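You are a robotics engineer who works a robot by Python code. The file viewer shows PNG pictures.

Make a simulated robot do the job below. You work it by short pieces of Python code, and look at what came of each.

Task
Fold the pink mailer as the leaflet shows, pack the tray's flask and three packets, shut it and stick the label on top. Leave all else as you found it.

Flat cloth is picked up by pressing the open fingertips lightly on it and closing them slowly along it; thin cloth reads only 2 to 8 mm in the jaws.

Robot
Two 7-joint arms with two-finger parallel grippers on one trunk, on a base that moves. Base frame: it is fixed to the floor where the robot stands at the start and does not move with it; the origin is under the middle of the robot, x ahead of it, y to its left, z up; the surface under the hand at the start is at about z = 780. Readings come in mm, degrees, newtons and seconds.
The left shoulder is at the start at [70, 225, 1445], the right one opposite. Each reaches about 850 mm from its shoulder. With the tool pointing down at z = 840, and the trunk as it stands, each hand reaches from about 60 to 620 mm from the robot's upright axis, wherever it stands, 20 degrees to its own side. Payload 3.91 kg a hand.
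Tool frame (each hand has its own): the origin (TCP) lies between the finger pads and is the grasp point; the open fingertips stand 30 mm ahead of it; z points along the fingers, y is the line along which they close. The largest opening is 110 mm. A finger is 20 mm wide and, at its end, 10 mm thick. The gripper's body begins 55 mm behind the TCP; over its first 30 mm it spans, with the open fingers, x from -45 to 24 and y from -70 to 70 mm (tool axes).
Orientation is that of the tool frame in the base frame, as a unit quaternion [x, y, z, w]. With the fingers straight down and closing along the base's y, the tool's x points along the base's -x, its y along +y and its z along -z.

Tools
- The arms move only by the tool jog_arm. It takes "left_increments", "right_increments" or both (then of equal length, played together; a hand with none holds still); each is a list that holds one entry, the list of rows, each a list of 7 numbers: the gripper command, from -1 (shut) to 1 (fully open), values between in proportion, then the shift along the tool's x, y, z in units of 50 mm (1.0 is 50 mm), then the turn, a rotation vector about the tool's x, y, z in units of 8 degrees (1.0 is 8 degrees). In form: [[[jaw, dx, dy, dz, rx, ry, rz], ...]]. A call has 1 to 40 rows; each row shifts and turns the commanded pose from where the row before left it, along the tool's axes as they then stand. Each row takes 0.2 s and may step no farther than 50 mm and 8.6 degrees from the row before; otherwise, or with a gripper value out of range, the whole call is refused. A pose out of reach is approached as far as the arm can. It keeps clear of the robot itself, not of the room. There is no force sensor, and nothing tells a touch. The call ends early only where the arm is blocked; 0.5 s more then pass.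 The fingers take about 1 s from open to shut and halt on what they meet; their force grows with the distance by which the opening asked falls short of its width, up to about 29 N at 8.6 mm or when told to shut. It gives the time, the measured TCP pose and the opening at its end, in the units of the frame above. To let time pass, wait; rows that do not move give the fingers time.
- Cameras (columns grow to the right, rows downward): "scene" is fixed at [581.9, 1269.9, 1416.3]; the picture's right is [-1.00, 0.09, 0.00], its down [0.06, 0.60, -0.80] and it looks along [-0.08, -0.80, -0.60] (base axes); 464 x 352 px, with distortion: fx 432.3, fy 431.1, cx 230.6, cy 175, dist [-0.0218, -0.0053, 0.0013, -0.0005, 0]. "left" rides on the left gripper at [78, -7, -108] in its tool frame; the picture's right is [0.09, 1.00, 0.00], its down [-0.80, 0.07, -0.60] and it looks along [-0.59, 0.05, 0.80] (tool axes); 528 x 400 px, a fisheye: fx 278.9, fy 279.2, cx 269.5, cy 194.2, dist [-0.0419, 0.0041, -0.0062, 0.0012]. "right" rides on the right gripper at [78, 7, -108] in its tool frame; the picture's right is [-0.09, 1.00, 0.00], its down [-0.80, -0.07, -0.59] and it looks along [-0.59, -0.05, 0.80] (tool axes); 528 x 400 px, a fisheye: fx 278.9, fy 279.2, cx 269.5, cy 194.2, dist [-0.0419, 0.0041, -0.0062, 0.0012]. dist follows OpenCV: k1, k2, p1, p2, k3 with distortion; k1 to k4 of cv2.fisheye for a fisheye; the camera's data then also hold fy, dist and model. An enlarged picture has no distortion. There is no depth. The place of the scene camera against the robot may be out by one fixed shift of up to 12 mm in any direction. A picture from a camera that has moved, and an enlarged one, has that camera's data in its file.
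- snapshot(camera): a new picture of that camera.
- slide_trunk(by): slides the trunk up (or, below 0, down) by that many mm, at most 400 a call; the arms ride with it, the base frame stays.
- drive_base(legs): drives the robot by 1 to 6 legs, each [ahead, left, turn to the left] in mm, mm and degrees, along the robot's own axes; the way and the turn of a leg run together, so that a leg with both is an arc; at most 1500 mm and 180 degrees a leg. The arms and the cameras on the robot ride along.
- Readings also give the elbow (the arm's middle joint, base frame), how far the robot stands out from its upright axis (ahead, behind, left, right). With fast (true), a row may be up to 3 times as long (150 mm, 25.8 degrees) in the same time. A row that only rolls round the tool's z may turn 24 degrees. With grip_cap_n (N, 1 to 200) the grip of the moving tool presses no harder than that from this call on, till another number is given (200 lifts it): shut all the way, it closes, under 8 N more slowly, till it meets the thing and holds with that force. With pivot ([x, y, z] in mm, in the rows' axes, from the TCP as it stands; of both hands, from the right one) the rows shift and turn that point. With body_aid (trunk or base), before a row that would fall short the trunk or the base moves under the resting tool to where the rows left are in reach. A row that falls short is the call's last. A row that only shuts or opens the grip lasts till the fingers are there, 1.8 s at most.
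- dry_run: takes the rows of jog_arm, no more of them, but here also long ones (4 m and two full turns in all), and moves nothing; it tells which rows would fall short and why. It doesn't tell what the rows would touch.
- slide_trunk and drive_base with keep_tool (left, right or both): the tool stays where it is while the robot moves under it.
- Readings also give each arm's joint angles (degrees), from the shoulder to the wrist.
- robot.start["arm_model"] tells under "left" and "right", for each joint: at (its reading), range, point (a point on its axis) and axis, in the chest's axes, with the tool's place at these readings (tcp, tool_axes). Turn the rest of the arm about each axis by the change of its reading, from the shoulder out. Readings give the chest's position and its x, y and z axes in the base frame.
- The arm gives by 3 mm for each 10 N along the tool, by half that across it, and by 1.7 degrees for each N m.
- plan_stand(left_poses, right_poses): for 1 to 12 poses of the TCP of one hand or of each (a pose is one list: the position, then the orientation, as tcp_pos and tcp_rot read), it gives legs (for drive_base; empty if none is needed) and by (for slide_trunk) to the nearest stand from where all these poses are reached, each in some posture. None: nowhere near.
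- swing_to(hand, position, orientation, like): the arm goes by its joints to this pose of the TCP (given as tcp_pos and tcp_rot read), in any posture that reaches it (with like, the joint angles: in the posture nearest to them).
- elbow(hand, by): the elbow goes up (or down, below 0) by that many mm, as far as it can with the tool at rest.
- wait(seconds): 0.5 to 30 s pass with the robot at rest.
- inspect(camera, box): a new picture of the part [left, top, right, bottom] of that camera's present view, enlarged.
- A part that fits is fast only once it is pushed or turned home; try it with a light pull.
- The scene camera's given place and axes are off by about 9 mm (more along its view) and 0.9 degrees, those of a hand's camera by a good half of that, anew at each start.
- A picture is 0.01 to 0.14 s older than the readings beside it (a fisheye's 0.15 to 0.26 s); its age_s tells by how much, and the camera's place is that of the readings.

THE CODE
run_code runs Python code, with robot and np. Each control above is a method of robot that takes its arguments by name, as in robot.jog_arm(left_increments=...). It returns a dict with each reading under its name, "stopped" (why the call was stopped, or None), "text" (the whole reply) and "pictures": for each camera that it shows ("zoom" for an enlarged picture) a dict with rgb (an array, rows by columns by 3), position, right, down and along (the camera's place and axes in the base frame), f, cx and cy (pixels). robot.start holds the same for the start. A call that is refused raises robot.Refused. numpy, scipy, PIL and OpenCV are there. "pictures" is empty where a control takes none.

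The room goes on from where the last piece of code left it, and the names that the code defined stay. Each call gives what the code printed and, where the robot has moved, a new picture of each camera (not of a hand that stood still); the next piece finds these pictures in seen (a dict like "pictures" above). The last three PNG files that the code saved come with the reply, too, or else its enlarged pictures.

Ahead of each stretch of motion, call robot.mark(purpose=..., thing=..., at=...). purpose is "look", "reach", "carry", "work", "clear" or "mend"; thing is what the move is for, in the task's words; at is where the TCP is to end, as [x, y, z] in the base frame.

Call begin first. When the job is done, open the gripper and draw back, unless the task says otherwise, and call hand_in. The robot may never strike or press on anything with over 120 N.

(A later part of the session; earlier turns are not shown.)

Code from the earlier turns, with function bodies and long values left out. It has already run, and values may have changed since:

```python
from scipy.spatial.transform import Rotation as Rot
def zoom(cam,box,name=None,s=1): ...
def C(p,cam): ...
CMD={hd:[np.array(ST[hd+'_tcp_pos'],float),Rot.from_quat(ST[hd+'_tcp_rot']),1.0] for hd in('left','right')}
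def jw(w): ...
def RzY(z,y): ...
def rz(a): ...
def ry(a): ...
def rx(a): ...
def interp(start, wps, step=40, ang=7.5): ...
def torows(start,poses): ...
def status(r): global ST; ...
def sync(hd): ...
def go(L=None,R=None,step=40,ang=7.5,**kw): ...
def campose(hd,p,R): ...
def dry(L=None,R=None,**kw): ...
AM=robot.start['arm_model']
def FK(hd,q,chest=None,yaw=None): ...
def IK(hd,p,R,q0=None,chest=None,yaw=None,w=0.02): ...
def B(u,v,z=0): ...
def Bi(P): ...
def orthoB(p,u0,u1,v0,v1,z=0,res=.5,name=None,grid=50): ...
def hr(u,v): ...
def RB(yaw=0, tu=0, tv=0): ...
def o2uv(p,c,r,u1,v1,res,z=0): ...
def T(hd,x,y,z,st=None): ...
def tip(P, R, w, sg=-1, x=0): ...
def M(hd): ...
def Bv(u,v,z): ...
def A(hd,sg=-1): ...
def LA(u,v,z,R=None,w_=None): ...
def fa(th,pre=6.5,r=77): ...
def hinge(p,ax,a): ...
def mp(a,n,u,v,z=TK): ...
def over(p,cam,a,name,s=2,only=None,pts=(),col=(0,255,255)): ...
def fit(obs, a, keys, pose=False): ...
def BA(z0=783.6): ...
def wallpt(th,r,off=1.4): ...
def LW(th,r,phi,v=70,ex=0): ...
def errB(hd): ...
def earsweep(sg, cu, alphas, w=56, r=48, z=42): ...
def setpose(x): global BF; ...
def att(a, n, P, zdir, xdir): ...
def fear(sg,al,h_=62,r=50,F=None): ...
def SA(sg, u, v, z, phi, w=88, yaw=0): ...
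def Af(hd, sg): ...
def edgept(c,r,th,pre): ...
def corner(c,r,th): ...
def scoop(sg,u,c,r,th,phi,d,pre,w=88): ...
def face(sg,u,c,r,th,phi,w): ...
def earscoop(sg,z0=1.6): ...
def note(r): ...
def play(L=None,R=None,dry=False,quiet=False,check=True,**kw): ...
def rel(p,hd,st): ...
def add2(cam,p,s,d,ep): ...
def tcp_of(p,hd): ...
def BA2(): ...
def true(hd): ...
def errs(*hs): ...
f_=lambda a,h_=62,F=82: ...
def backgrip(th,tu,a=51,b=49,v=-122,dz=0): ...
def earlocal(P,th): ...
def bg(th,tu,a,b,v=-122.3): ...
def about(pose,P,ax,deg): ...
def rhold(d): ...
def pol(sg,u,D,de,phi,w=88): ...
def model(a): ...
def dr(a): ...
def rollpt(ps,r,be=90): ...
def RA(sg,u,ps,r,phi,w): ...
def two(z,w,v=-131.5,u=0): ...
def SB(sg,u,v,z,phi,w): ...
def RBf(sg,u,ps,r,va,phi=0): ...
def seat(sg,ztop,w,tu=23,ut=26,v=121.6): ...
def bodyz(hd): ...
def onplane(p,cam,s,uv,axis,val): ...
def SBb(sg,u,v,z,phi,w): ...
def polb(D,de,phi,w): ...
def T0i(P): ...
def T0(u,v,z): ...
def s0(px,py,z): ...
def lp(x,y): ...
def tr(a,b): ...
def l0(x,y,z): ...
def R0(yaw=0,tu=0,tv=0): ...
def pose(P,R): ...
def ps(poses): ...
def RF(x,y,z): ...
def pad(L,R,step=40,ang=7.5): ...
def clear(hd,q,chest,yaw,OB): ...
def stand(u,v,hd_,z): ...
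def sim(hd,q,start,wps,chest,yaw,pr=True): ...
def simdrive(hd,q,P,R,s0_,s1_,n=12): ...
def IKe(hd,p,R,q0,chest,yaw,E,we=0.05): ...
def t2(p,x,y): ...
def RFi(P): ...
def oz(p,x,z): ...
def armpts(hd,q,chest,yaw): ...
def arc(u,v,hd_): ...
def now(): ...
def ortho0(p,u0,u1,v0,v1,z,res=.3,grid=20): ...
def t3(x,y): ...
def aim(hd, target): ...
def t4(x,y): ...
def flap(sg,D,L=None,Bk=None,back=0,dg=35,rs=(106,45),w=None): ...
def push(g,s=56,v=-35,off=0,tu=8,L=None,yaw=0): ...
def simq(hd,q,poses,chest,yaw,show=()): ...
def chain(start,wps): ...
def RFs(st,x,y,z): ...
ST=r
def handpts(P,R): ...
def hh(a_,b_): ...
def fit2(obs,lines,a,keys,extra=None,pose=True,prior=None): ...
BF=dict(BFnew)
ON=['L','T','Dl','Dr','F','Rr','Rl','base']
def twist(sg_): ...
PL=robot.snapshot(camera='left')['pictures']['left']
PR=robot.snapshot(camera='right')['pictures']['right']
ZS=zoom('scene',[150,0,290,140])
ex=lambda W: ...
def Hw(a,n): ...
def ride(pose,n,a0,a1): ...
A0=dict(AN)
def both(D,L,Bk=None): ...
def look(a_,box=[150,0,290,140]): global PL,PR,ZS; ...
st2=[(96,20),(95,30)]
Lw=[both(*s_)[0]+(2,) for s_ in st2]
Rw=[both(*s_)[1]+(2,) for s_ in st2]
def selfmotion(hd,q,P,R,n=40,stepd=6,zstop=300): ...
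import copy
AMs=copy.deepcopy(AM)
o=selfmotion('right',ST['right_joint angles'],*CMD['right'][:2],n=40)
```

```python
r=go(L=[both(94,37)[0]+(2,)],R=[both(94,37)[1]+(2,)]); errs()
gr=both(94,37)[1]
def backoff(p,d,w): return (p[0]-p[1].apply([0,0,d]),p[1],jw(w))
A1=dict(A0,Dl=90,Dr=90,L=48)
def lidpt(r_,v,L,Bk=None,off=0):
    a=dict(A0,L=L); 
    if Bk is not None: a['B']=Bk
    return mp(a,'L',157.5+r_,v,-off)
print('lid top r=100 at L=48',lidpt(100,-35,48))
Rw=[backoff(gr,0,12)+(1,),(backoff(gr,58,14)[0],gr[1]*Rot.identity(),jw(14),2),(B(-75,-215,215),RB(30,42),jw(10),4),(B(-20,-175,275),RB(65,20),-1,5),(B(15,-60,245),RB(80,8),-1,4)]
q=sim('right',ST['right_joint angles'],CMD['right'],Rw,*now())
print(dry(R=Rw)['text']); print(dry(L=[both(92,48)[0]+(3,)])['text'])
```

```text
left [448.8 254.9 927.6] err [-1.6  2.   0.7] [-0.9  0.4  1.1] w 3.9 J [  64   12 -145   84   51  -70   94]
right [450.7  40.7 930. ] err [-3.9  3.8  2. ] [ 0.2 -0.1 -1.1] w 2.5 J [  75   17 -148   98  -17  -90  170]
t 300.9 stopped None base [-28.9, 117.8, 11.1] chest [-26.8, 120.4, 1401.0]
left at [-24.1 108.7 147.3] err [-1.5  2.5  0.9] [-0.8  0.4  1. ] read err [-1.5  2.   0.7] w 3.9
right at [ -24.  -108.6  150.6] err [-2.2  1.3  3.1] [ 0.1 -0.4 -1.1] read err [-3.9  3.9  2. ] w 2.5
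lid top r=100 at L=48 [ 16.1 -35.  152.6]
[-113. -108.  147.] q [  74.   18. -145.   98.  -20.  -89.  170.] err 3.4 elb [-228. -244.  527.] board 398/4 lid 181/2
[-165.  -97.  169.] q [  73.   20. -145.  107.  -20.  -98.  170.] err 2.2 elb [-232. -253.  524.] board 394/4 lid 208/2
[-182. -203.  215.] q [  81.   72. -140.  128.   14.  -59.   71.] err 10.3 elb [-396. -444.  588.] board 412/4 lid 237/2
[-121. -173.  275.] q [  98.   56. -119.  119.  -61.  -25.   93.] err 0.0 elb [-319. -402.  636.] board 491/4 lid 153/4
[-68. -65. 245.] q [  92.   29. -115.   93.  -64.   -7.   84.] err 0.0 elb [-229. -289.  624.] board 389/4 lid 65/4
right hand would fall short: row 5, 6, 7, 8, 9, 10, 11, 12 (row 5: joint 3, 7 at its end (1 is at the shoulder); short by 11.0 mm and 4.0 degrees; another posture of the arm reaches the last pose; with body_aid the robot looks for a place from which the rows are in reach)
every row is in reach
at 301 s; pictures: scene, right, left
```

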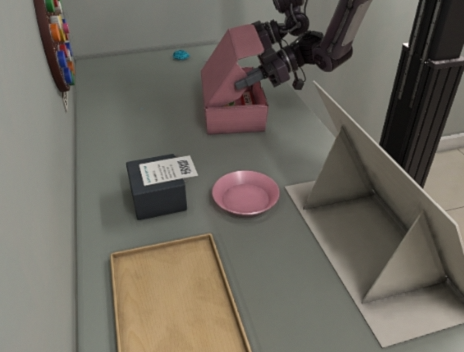

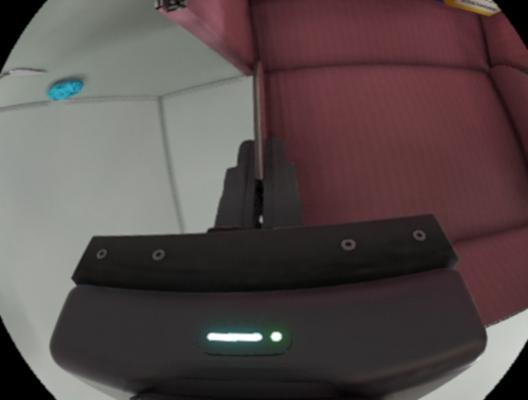

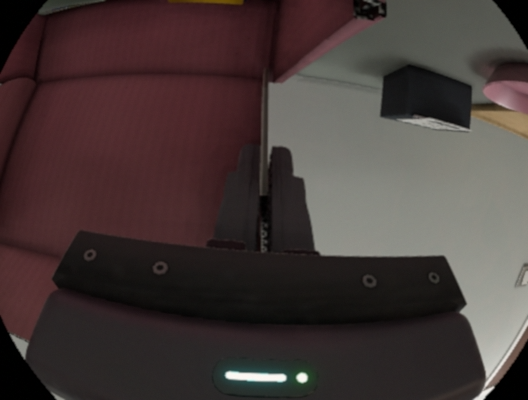

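```python
print(np.round(Bi(gr[0])),np.round(rz(-BF['TH']).apply(gr[1].apply([0,0,1])),2))
def pit(R,d): return Rot.from_rotvec(rz(BF['TH']).apply([0,1,0])*np.radians(d))*R
Rw=[backoff(gr,0,12)+(1,),(backoff(gr,56,14)[0]+[0,0,4],pit(gr[1],7),jw(14),2),(B(-70,-150,200),RB(5,48),jw(10),2),(B(-42,-158,250),RB(30,28),-1,4),(B(0,-115,272),RB(60,12),-1,5),(B(17,-45,240),RB(80,8),-1,3)]
q=sim('right',ST['right_joint angles'],CMD['right'],Rw,*now())
print(dry(R=Rw)['text'])
```

```text
[ -22. -110.  148.] [ 0.9 -0.  -0.4]
[-113. -108.  147.] q [  74.   18. -145.   98.  -20.  -89.  170.] err 3.4 elb [-228. -244.  527.] board 398/4 lid 181/2
[-163.  -98.  172.] q [  76.   25. -142.  111.  -22.  -91.  167.] err 0.6 elb [-235. -275.  539.] board 397/4 lid 206/2
[-167. -140.  200.] q [  89.   38. -145.  122.  -23.  -73.  153.] err 2.6 elb [-258. -338.  601.] board 413/4 lid 225/2
[-140. -152.  250.] q [ 103.   48. -134.  124.  -50.  -38.  136.] err 0.0 elb [-291. -376.  654.] board 448/4 lid 183/2
[ -92. -117.  272.] q [ 107.   36. -130.  108.  -55.   -7.  108.] err 0.0 elb [-256. -324.  684.] board 435/4 lid 104/4
[-64. -51. 240.] q [ 102.   20. -130.   92.  -53.    2.   92.] err 0.0 elb [-218. -249.  667.] board 375/4 lid 60/4
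right hand would fall short: row 5 (row 5: joint 3, 7 at its end (1 is at the shoulder); short by 6.0 mm and 2.0 degrees; another posture of the arm reaches the last pose; with body_aid the robot looks for a place from which the rows are in reach)
at 301 s; pictures: scene
```

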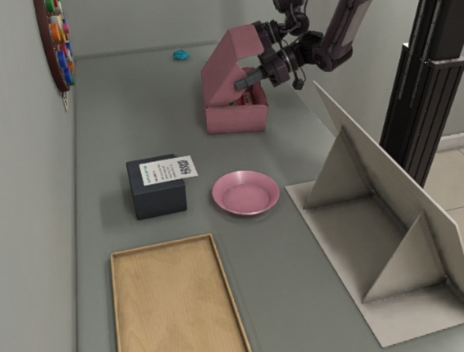

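```python
Rw[2]=(B(-68,-148,205),RB(18,44),jw(10),3); Rw[3]=(B(-42,-158,250),RB(38,26),-1,4)
t_=dry(R=Rw)['text']; print(t_)
assert 'every row' in t_
robot.mark(purpose="reach",thing="mailer's lid (top)",at=list(B(17,-40,183)))
hold=tuple(CMD['left'])
Lw=[hold+(8,),both(92,48)[0]+(5,)]
r=go(L=Lw,R=Rw); errs(); print(np.round(T0i(ST['right_elbow'])))
look(dict(A0,Dl=92,Dr=87,L=48))
```

```text
every row is in reach
left [439.1 253.8 906. ] err [-0.3 -0.8  0.9] [-0.1 -0.1 -0.3] w 2.4 J [  50    6 -148   64   77  -63   75]
right [ 489.7  103.2 1020.9] err [-2.7  0.8  0.4] [-0.   0.1  0.1] w 0.1 J [  94   25 -118   92  -62   -5   87]
t 306.5 stopped None base [-28.9, 117.9, 11.2] chest [-26.5, 120.4, 1400.6]
left at [-32.1 106.8 127.3] err [ 1.4 -1.2  2.8] [ 0.1 -0.2 -0.3] read err [-0.3 -0.8  0.9] w 2.4
right at [ 14.  -43.6 240.6] err [-3.   1.4  0.6] [-0.1  0.1 -0.1] read err [-2.7  0.8  0.4] w 0.1
[-224. -267.  631.]
at 307 s; pictures: scene, right, left, z1.png, z2.png, z3.png
```

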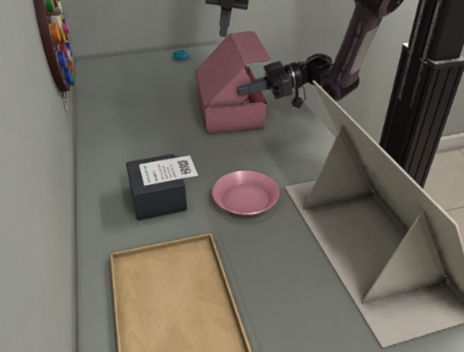

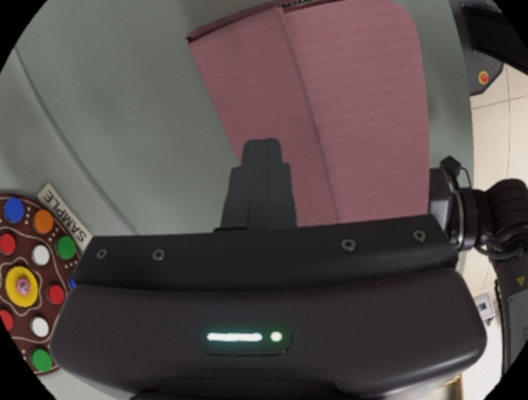

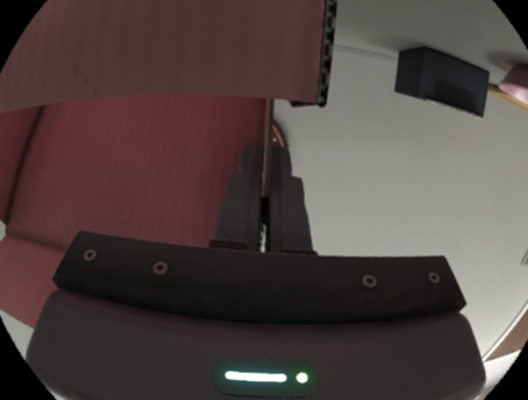

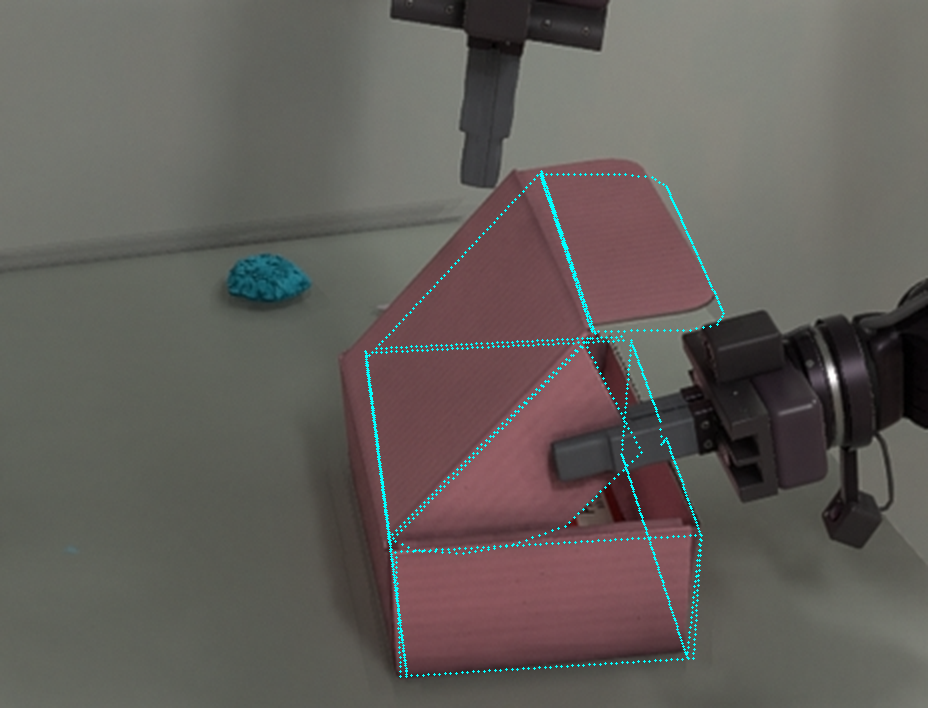

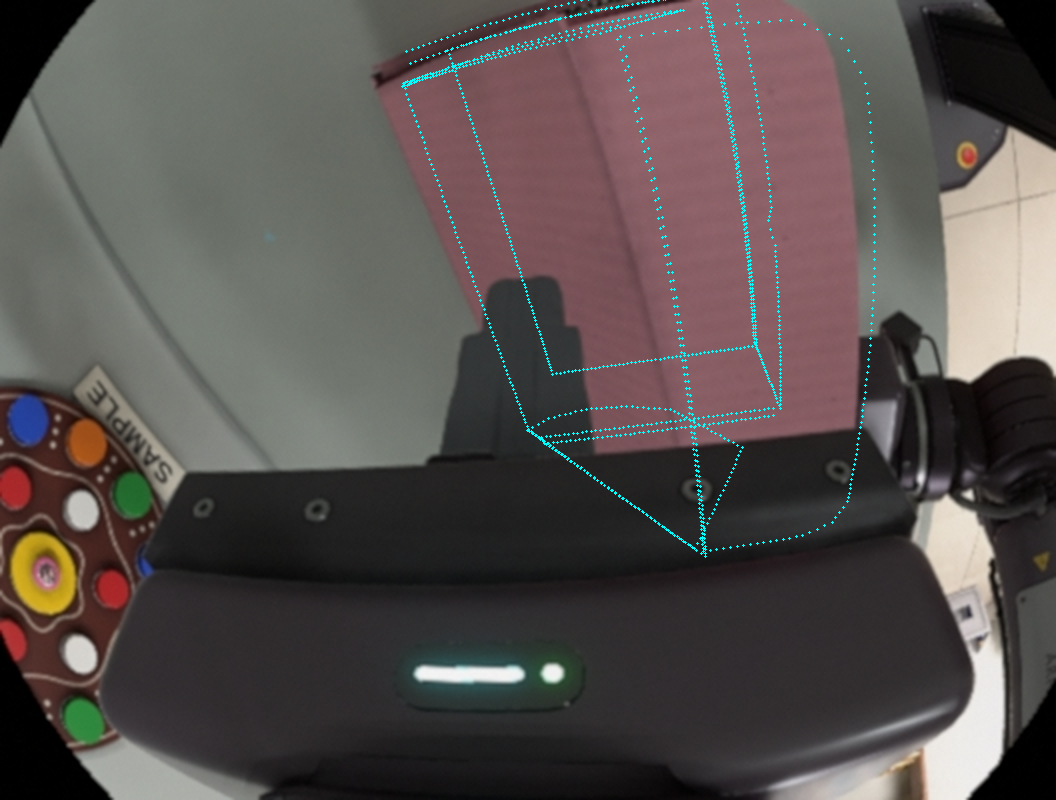

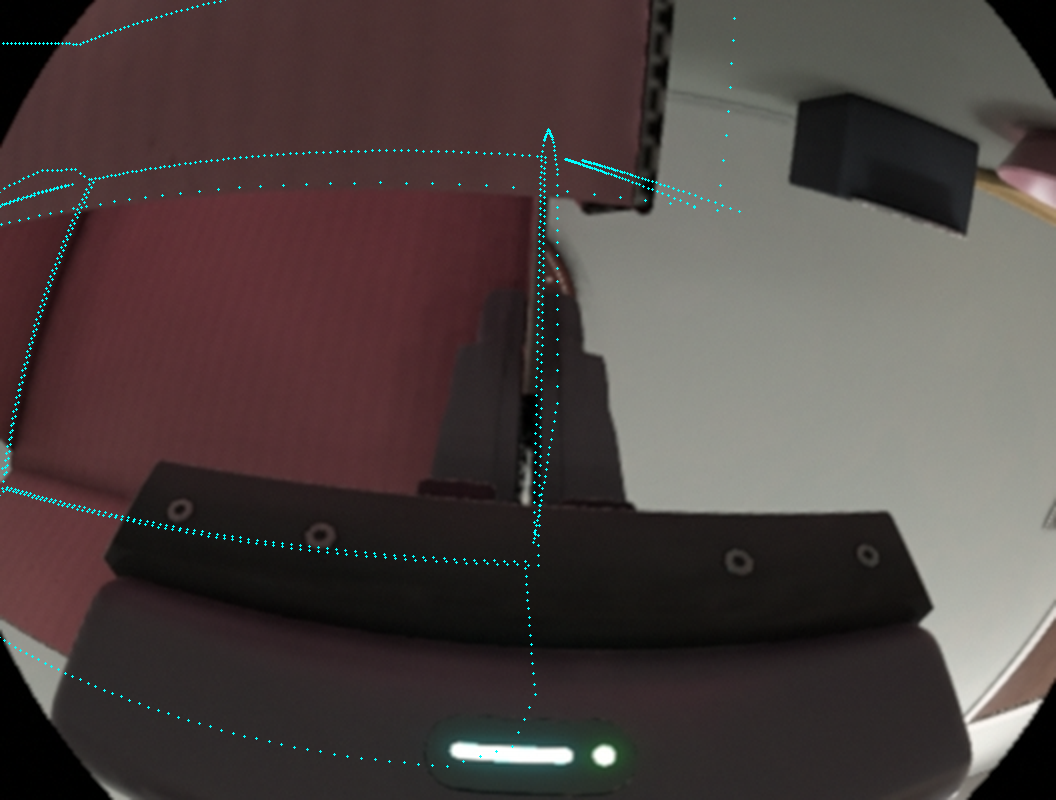

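```python
obs=[(ZS,'scene',2,(398,673),'Sl',81,125.5),(ZS,'scene',2,(685,652),'Sl',-81,125.5),(ZS,'scene',2,(694,521),'F',-156,123),
     (ZS,'scene',2,(389,542),'L',157.5,114),(ZS,'scene',2,(342,359),'L',157.5,-114),(PR,'right',2,(380,86),'L',157.5,-114),(PL,'left',2,(645,205),'F',-156,123)]
lines=[(PR,'right',2,[(575,62),(622,205),(672,425)],'L',(312,-100,0),(312,100,0)),(PR,'right',2,[(848,130),(857,400)],'T',(383,-90,0),(383,90,0)),
       (ZS,'scene',2,[(519,176),(590,325)],'L',(312,-100,0),(312,100,0)),(ZS,'scene',2,[(648,178),(710,288)],'T',(383,-90,0),(383,90,0))]
x=fit2(obs,lines,dict(A0,L=48,T=44,Dl=92,Dr=87),['F','B','L','T'],prior={'B':.7})
setpose(x); AN=dict(A0,Dl=90,Dr=87); AN.update(dict(zip(['F','B','L','T'],x[:4])))
over(ZS,'scene',AN,'z1.png',2,only=['F','B','Sl','Rr','T','L','Dl']);over(PR,'right',AN,'z2.png',2,only=ON)
zr=zoom('right',[170,0,400,70],'z3.png',1.5)
```

```text
{'F': 86.3, 'B': 86.6, 'L': 47.4, 'T': 46.4, 'du': 7.6, 'dv': -5.1, 'dth': 2.8} res [-1.  2.  2. -3.  2.  4. -2. -1.  4.  0.  1.  3. -0. -6.  1. -2.  2. -1.
  0.  1. -3. -0.  1.  0.]
{'O': array([482.3, 142.1, 780.5]), 'TH': np.float64(3.7010298296917)}
at 307 s; pictures: z1.png, z2.png, z3.png
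```

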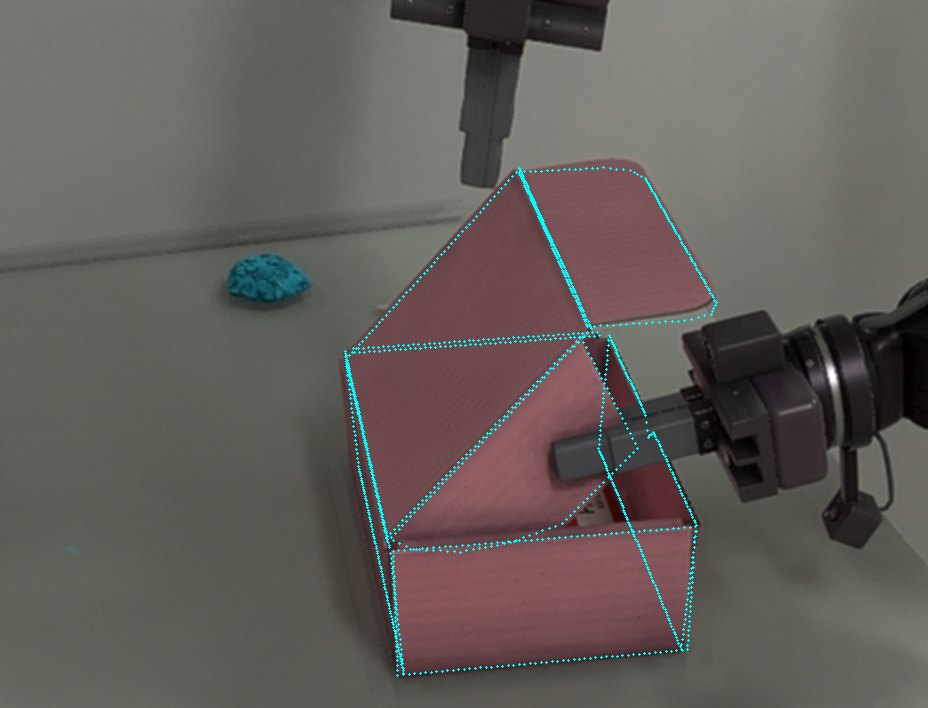

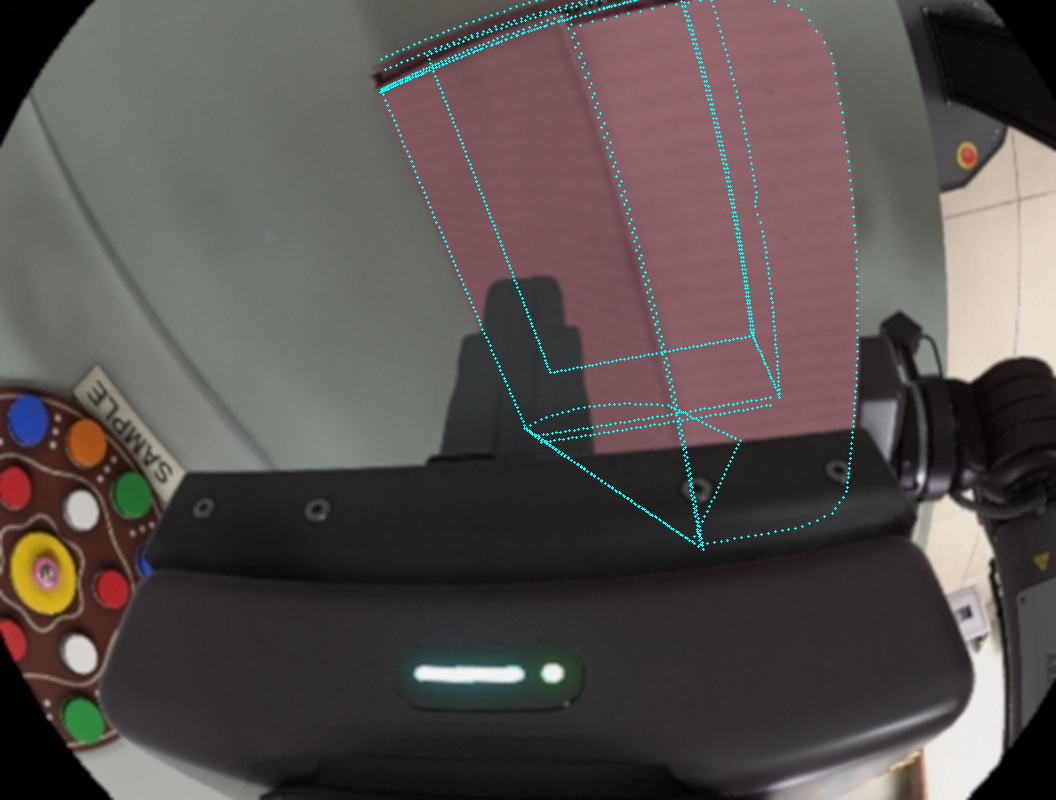

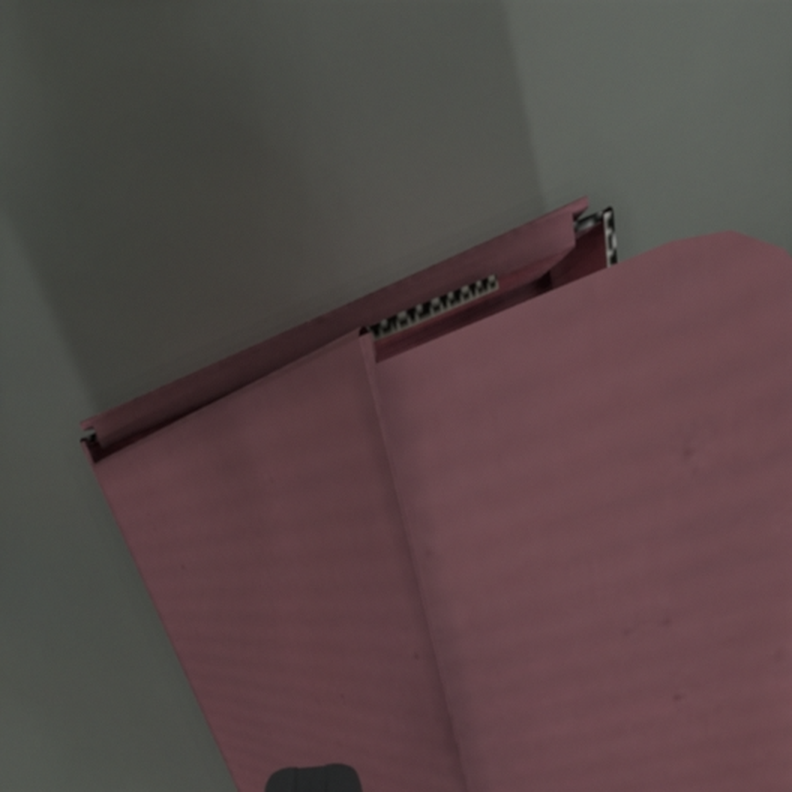

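```python
def touch(P,nrm,R,soft=1.5):
    Rb_=rz(-BF['TH'])*R
    W=Rb_.apply([[x_,y_,30] for x_ in(-10,10) for y_ in(-10,10)]); d=W@nrm
    wgt=np.exp(-(d-d.min())/soft); c=(W*wgt[:,None]).sum(0)/wgt.sum(); c=c+nrm*(d.min()-c@nrm)
    return (B(*(P-c)),R,-1)
def st_(al,T=None): 
    a=dict(AN,L=180-AN['B']-al)
    if T is not None: a['T']=T
    return a
def onlid(al,u=25,v=-15,off=0,R=None):
    Hm=model(st_(al))['L'][0]; p0=(Hm@[157.5,v,-off,1])[:3]; d=Hm[:3,0]; P=p0+d*(u-p0[0])/d[0]
    return touch(P,-Hm[:3,2],R or RB(88,0))
def ontuck(al,T,x,tu,v=8,off=0):
    Hm=model(st_(al,T))['T'][0]; return touch((Hm@[312+x,v,-off,1])[:3],-Hm[:3,2],RB(0,tu))
gl=tuple(CMD['left'])
R1=[onlid(46,off=12)+(2,),onlid(44.5)+(1,)]
L2=[backoff(gl,0,12)+(1,),(backoff(gl,56,14)[0]+[0,0,4],pit(gl[1],8),jw(14),2),(B(-78,152,185),RB(-12,52),jw(8),3),(B(-85,135,245),RB(-8,36),-1,3),ontuck(42,46,56,32,off=22)+(4,)]
for w in R1+L2: print(np.round(Bi(w[0])),end=' ')
print()
ql=sim('left',ST['left_joint angles'],CMD['left'],L2,*now())
push_=[(40,46,56,32),(39,60,54,35),(38,75,50,40),(36,90,46,45),(34,101,42,48),(28,102,40,48),(22,101,37,48)]
ql=sim('left',ql,list(L2[-1][:3]),[ontuck(*p_) for p_ in push_],*now())
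print(dry(R=R1)['text'],dry(L=L2+[ontuck(*p_) for p_ in push_])['text'])
print(hh([ontuck(*p_) for p_ in push_],[onlid(p_[0]) for p_ in push_]),hh(interp(CMD['left'],L2),[R1[-1]]))
```

```text
[ 35. -14. 190.] [ 35. -14. 169.] [-36. 115. 125.] [-91. 114. 139.] [-78. 152. 185.] [-85. 135. 245.] [-96.   8. 233.] 
[-88. 109. 124.] q [  49.    8. -145.   64.   76.  -61.   74.] err 0.0 elb [-295.  317.  411.] board 156/1 lid 164/2
[-143.  114.  139.] q [  44.   18. -133.   82.   82.  -53.   53.] err 0.0 elb [-318.  366.  402.] board 159/1 lid 192/2
[-126.  150.  185.] q [  54.   41. -116.  109.   36.  -60.   60.] err 0.0 elb [-323.  470.  472.] board 158/4 lid 194/4
[-135.  134.  245.] q [ 14.  35. -49. 119. -26. -74.  69.] err 0.0 elb [-434.  447.  378.] board 166/4 lid 195/2
[-161.    9.  233.] q [ 24.  17. -66. 107. -17. -85.  78.] err 0.0 elb [-381.  356.  357.] board 207/0 lid 197/2
[-163.   10.  205.] q [ 27.  18. -71. 104. -15. -81.  80.] err 0.0 elb [-372.  363.  364.] board 202/1 lid 209/2
[-162.    9.  189.] q [ 33.  20. -81. 102.  -9. -78.  84.] err 0.0 elb [-350.  372.  380.] board 190/1 lid 210/2
[-161.    9.  171.] q [ 42.  20. -95. 100.   0. -75.  89.] err 0.0 elb [-318.  372.  405.] board 177/1 lid 213/2
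[-161.    9.  150.] q [  49.   17. -110.   96.   10.  -73.   93.] err 0.0 elb [-292.  357.  425.] board 171/0 lid 217/2
[-156.    9.  141.] q [  52.   14. -116.   93.   15.  -72.   95.] err 0.0 elb [-281.  345.  433.] board 170/0 lid 213/2
[-159.    9.  127.] q [  51.   13. -118.   90.   16.  -71.   96.] err 0.0 elb [-282.  339.  429.] board 170/0 lid 215/2
[-162.    9.  114.] q [  51.   12. -119.   88.   17.  -70.   97.] err 0.0 elb [-284.  334.  426.] board 169/0 lid 217/2
every row is in reach every row is in reach
[61, 65, 68, 76, 74, 77, 80] [72, 86, 104, 96, 91, 89, 82, 75, 72, 61, 50, 52, 54]
at 307 s; pictures: scene
```

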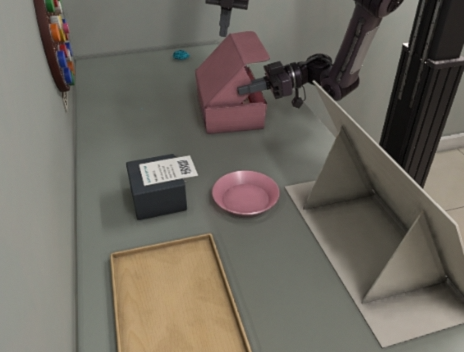

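```python
r=go(R=R1,quiet=True); errs('right')
robot.mark(purpose="reach",thing="lid's front tuck",at=list(ontuck(40,46,56,32)[0]))
r=go(L=L2,R=[R1[-1]+(),R1[-1][:3]+(8,),onlid(41)+(3,)]); errs()
look(st_(41,46))
```

```text
right at [ 33.7  -9.2 171. ] err [-1.5  4.5  1.5] [-0.1  0.3  0.3] read err [-1.   3.9  0.9] w 0.1
left [ 387.9  144.8 1016.6] err [2.  0.9 2.8] [-0.2  0.2 -0.1] w 0.1 J [ 25  16 -63 106 -32 -85  90]
right [517.9 134.1 947. ] err [-0.4  3.5  3.8] [-0.2  0.2  0.1] w 0.1 J [  85   11 -124   65  -56    9   68]
t 311.8 stopped None base [-28.9, 117.8, 11.1] chest [-26.7, 121.1, 1400.7]
left at [-91.8   9.6 236. ] err [4.4 1.6 2.7] [-0.3  0.2 -0.2] read err [2.1 0.8 2.8] w 0.1
right at [ 35.7  -9.9 167.9] err [0.5 3.9 5.1] [-0.   0.1  0.2] read err [-0.2  3.5  3.8] w 0.1
at 312 s; pictures: scene, right, left, z1.png, z2.png, z3.png
```

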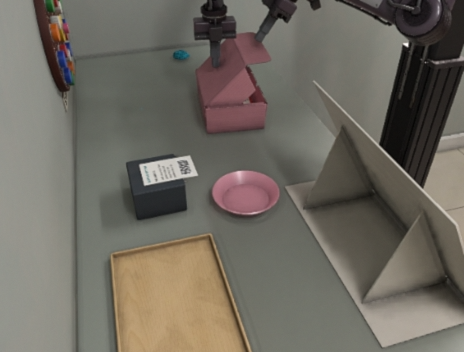

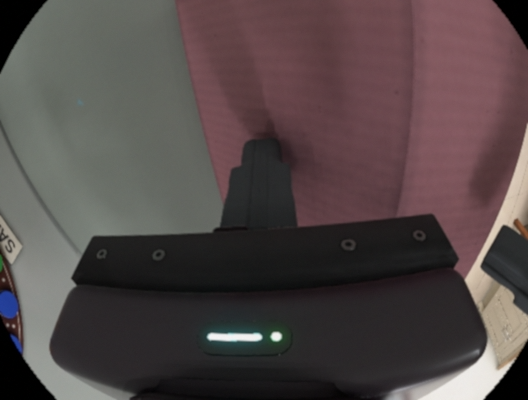

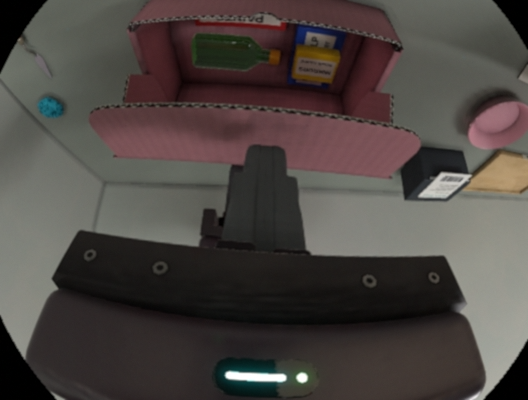

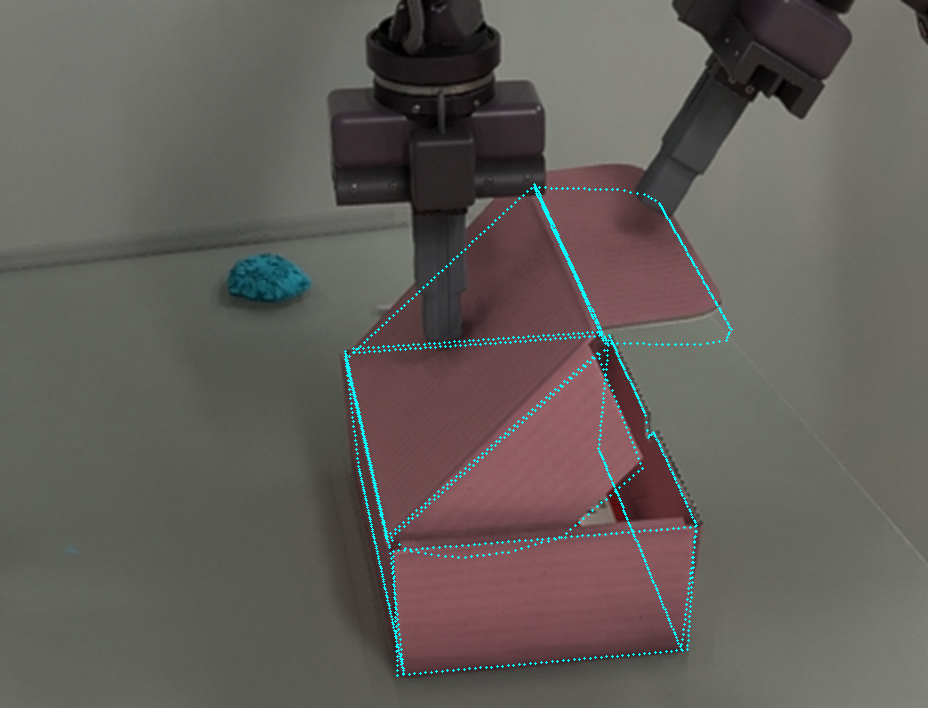

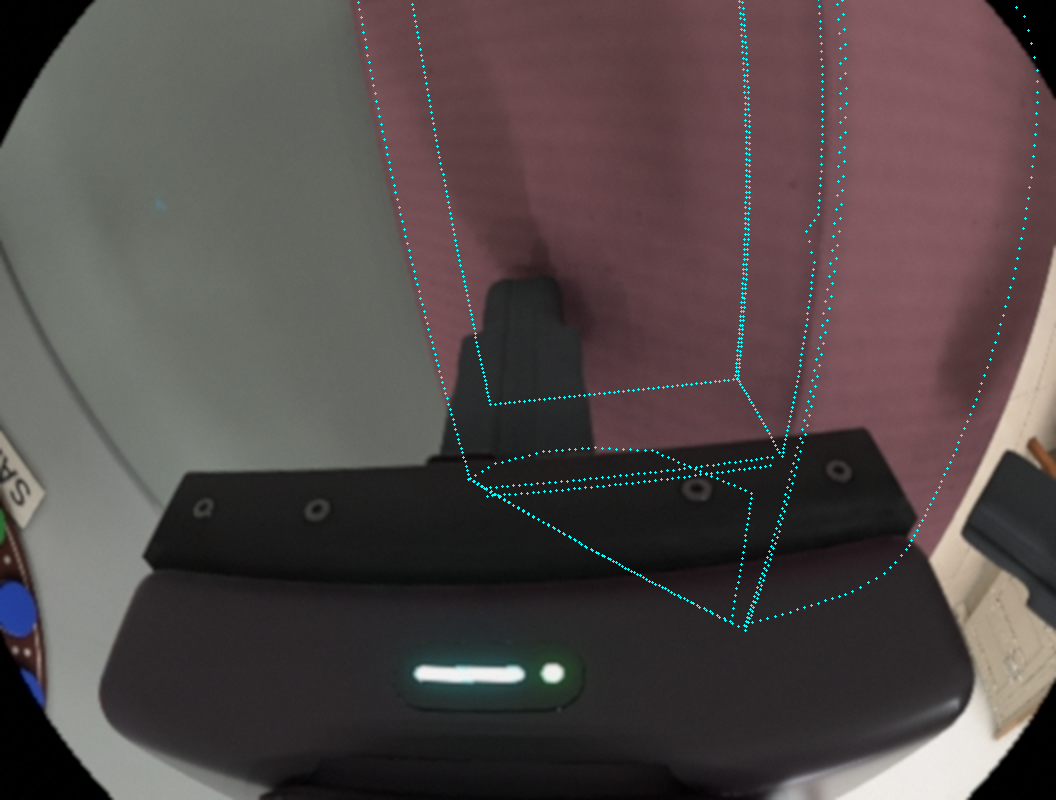

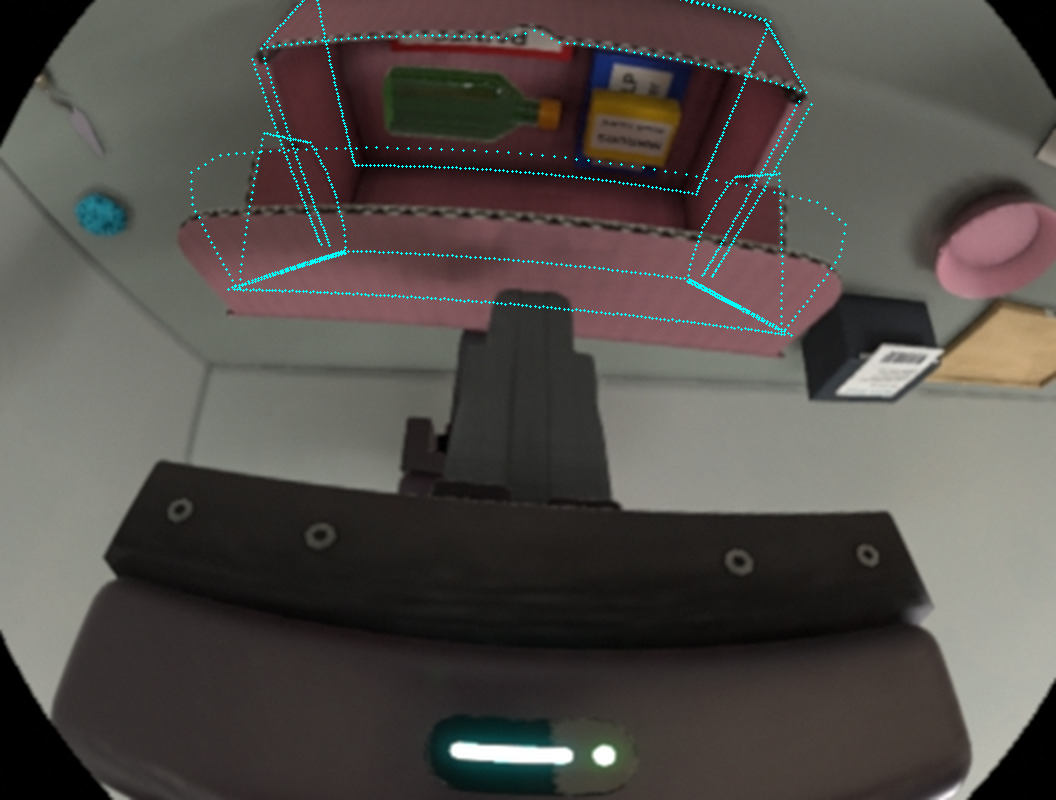

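```python
P1=[(42,42,56,32),(41,56,55,34),(39,71,52,38),(37,86,48,43),(35,101,43,48)]
Lw=[ontuck(*p_)+(1,) for p_ in P1]; Rw=[onlid(p_[0]-1.5)+(1,) for p_ in P1]
robot.mark(purpose="work",thing="lid's front tuck",at=list(Lw[-1][0]))
r=go(L=Lw,R=Rw); errs()
look(st_(35,101))
```

```text
left [390.8 143.6 922.9] err [-0.7 -0.7 -0.2] [-0.2  0.  -0. ] w 0.1 J [  57   12 -118   93    3  -73  110]
right [518.3 131.7 931.1] err [-0.   1.4  0.2] [-0.4  0.1  0.2] w 0.1 J [  84   10 -124   63  -55    9   68]
t 313.3 stopped None base [-28.9, 117.8, 11.2] chest [-25.8, 120.3, 1400.3]
left at [-89.8   7.1 144.7] err [ 0.7 -0.9  2.1] [-0.3  0.1 -0. ] read err [-0.7 -0.6 -0.2] w 0.1
right at [ 35.4 -11.5 151.7] err [0.3 2.6 1.3] [-0.2  0.1  0.2] read err [0.1 1.3 0.2] w 0.1
at 313 s; pictures: scene, right, left, z1.png, z2.png, z3.png
```

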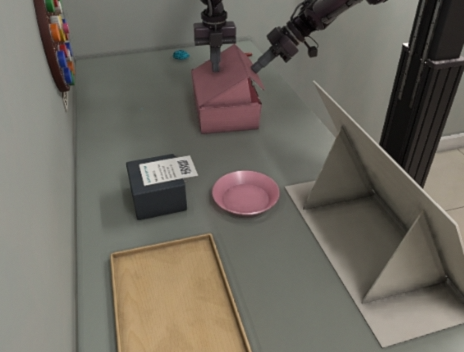

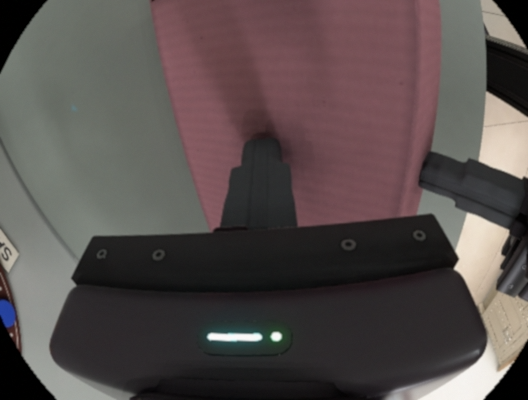

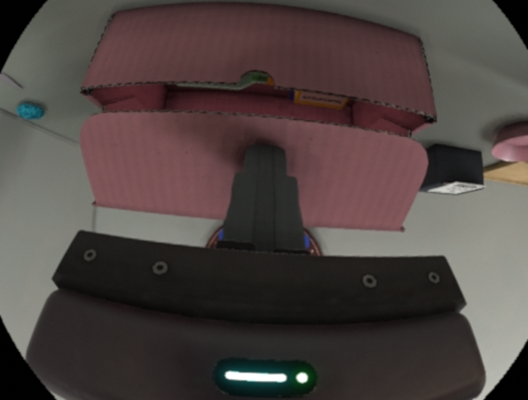

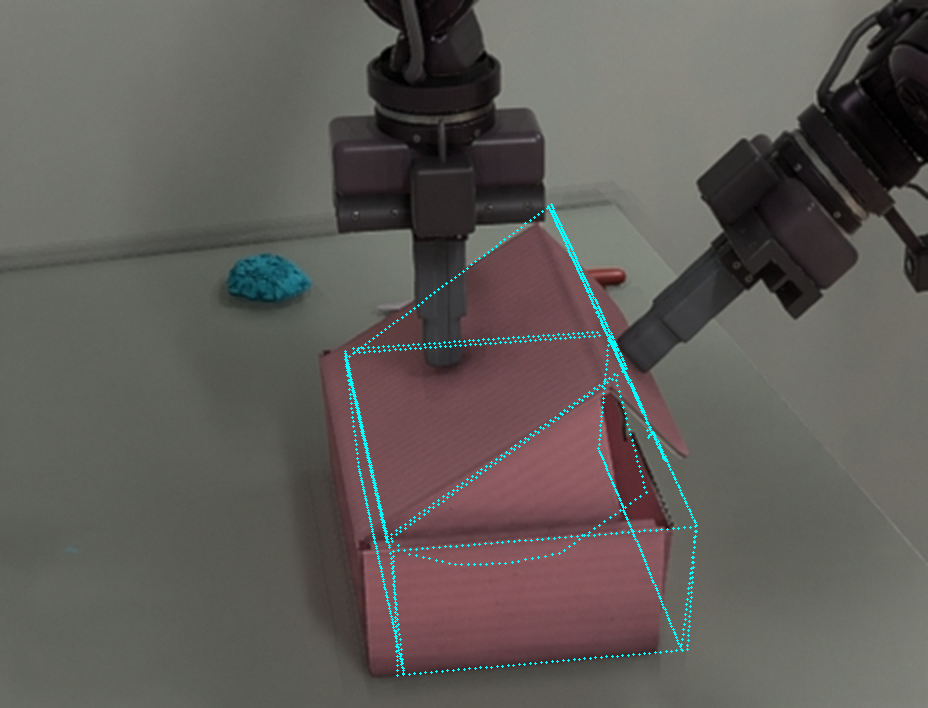

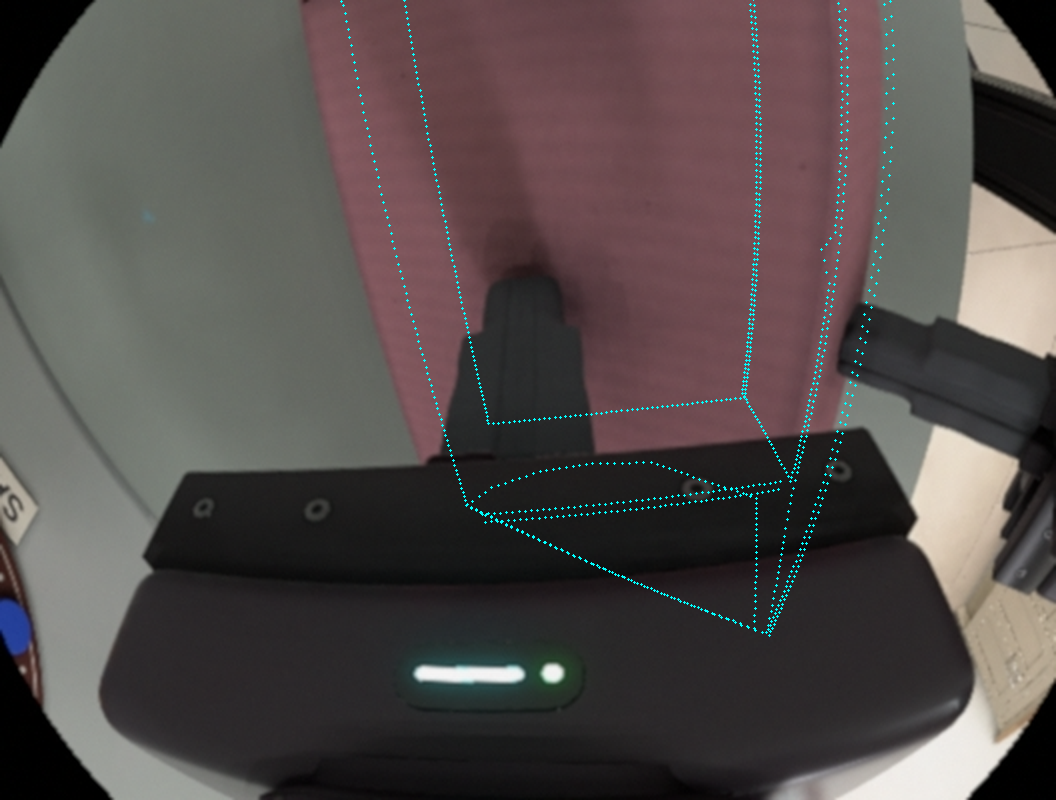

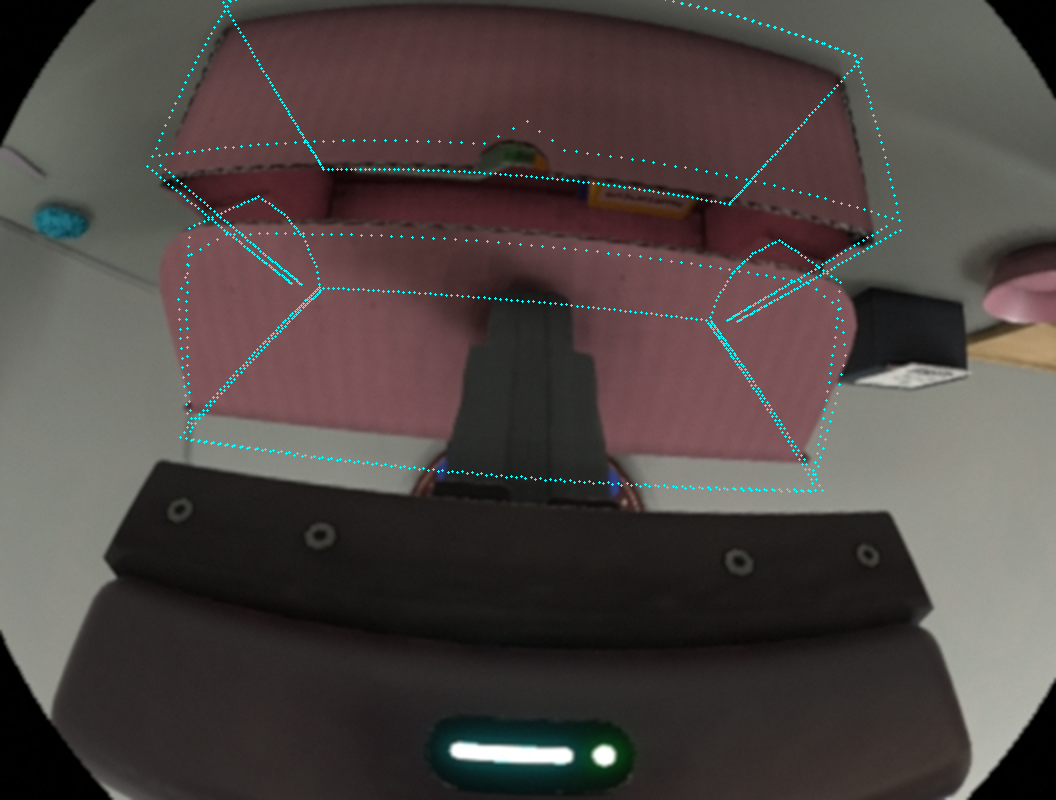

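```python
obs=[(ZS,'scene',2,(371,675),'Sl',81,125.5),(ZS,'scene',2,(658,650),'Sl',-81,125.5),(ZS,'scene',2,(668,522),'F',-156,123),
     (ZS,'scene',2,(360,542),'L',157.5,114),(ZS,'scene',2,(321,356),'L',157.5,-114),(PL,'left',2,(166,182),'F',-156,-123),(PL,'left',2,(870,236),'F',-156,123),
     (PL,'left',2,(189,408),'L',312,-112),(PL,'left',2,(806,458),'L',312,112),(ZS,'scene',2,(606,390),'L',312,112)]
lines=[(PL,'left',2,[(260,221),(500,228),(760,260)],'T',(383,-90,1.4),(383,90,1.4)),(ZS,'scene',2,[(680,452)],'T',(320,110,1.4),(362,110,1.4))]
x=fit2(obs,lines,st_(29,70),['F','B','L','T'],prior={'B':.7})
setpose(x); AN.update(dict(zip(['F','B','L','T'],x[:4]))); print('alpha',180-AN['B']-AN['L'])
print('tuck tip',mp(AN,'T',383,0),'front top',mp(AN,'F',-156,50),'hinge outer',mp(AN,'B',157.5,0,0))
TL,RL=true('left'); cs=np.array([Bi(TL+RL.apply([x_,0,30])) for x_ in(-10,10)]); Hm=model(AN)['T'][0]
print('tip edges in tuck frame',[(np.linalg.inv(Hm)@np.r_[c,1])[:3]-[312,0,0] for c in cs])
over(ZS,'scene',AN,'z1.png',2,only=['F','B','Sl','Rr','T','L','Dl'])
```

```text
{'F': 86.8, 'B': 87.3, 'L': 62.8, 'T': 78.1, 'du': 15.2, 'dv': -2.7, 'dth': 0.1} res [-1. -0.  2. -1. -1.  3. -1. -1. -0.  3.  2. -5. -2. -3.  2. -3. -2. -1.
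  5. -4. -0. -0. -1. -1.  0.]
{'O': array([497.7, 140.4, 780.5]), 'TH': np.float64(3.8203629266070958)}
alpha 29.921798312675556
tuck tip [-97.5   0.  103.1] front top [-81.9  50.   78.4] hinge outer [84.1  0.  79.7]
tip edges in tuck frame [array([35.1,  9.9, -0.5]), array([55.1,  9.9, -0.6])]
at 313 s; pictures: z1.png
```

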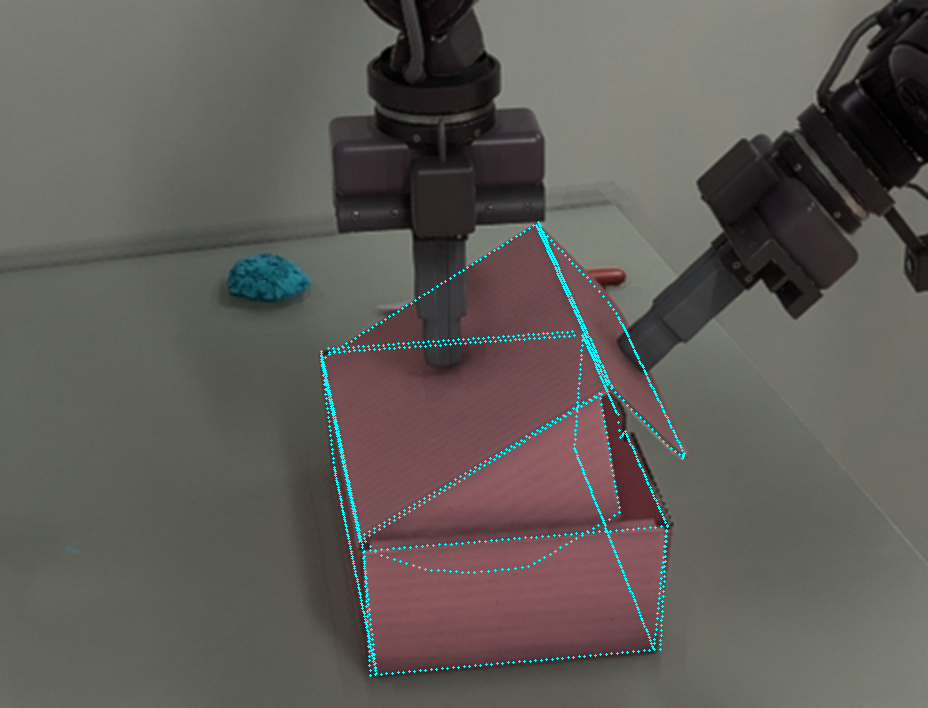

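```python
Rs=RB(88,0)
Rw=[(B(45,-3,155),Rs,-1,1),(B(92,4,135),Rs,-1,1),(B(101,6,110),Rs,-1,1),(B(98,7,84),Rs,-1,1),(B(95,7,84),Rs,-1,1)]
q=sim('right',ST['right_joint angles'],CMD['right'],Rw,*now())
robot.mark(purpose="reach",thing="mailer's back wall (as a stop)",at=list(Rw[-1][0]))
r=go(R=Rw); errs()
look(AN)
```

```text
[ -7. -22. 155.] q [  83.    5. -126.   54.  -56.   15.   64.] err 0.0 elb [-204. -173.  571.] board 361/4 lid -16/4
[ 40. -21. 135.] q [  75.  -10. -143.   23.  -49.   36.   64.] err 0.0 elb [-222.  -99.  528.] board 368/4 lid -46/2
[ 49. -20. 110.] q [  69.  -12. -145.   13.  -47.   37.   62.] err 7.7 elb [-237.  -87.  499.] board 381/4 lid -45/2
[ 47. -18.  84.] q [  66.  -12. -145.   12.  -44.   35.   63.] err 12.9 elb [-243.  -88.  485.] board 379/1 lid -40/2
[ 44. -18.  84.] q [  66.  -12. -145.   13.  -45.   35.   63.] err 11.6 elb [-244.  -87.  485.] board 378/1 lid -39/2
Traceback (most recent call last):
  File "code188", line 6, in <module>
    r=go(R=Rw); errs()
  File "code7", line 55, in go
    return play(interp(CMD['left'],L,step,ang) if L else None,interp(CMD['right'],R,step,ang) if R else None,**kw)
  File "code50", line 10, in play
    if 'every row' not in d['text']: raise RuntimeError('NOT MOVED: '+d['text'])
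                                     ^^^^^^^^^^^^^^^^^^^^^^^^^^^^^^^^^^^^^^^^^^^
RuntimeError: NOT MOVED: right hand would fall short: row 5 (row 5: the arm is stretched; short by 6.0 mm and 0.0 degrees; another posture of the arm reaches the last pose; with body_aid the robot looks for a place from which the rows are in reach)
at 313 s; pictures: scene
```

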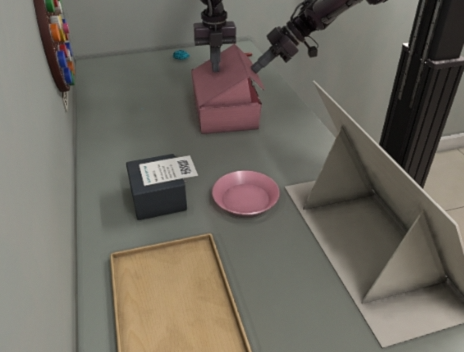

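```python
Rs=RB(88,7,14)
def tp(u,v,z,R): return (B(u,v,z)-R.apply([0,0,30]),R,-1)
Rw=[tp(48,0,124,RB(88,3,6))+(1,),tp(96,5,104,Rs)+(2,),tp(103,7,82,Rs)+(1,),tp(99.5,8,60,Rs)+(1,),tp(97,8,60,Rs)+(1,)]
q=sim('right',ST['right_joint angles'],CMD['right'],Rw,*now())
r=go(R=Rw); errs()
look(AN)
```

```text
[ -6. -23. 153.] q [  83.   12. -123.   61.  -49.   10.   65.] err 0.0 elb [-207. -208.  573.] board 369/4 lid -12/4
[ 40. -27. 133.] q [  78.   12. -123.   50.  -39.   14.   59.] err 0.0 elb [-212. -205.  547.] board 382/4 lid -32/2
[ 47. -26. 111.] q [  74.    8. -125.   41.  -37.   18.   58.] err 0.0 elb [-216. -184.  527.] board 400/4 lid -39/2
[ 44. -24.  89.] q [  71.    5. -126.   36.  -35.   19.   58.] err 0.0 elb [-221. -171.  510.] board 402/4 lid -38/2
[ 41. -24.  89.] q [  71.    6. -125.   37.  -35.   18.   58.] err 0.0 elb [-221. -174.  511.] board 401/4 lid -36/2
left [390.4 143.5 923. ] err [-1.1 -0.8 -0.1] [-0.2  0.3  0. ] w 0.1 J [  56   12 -118   93    3  -73  110]
right [591.4 151.5 869.3] err [ 0.7  4.1 -0.1] [-0.2 -0.3  0.1] w 0.1 J [  70    6 -123   37  -36   16   56]
t 315.4 stopped None base [-28.9, 117.8, 11.2] chest [-25.7, 120.6, 1400.3]
left at [-105.8   10.3  143.3] err [-0.1 -0.6  0.7] [-0.1  0.3  0. ] read err [-1.1 -0.7 -0.1] w 0.1
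right at [94.1  4.  89.2] err [0.7 3.2 0.3] [-0.1 -0.   0. ] read err [ 0.9  4.  -0.1] w 0.1
at 315 s; pictures: scene, right, z1.png, z2.png, z3.png
```

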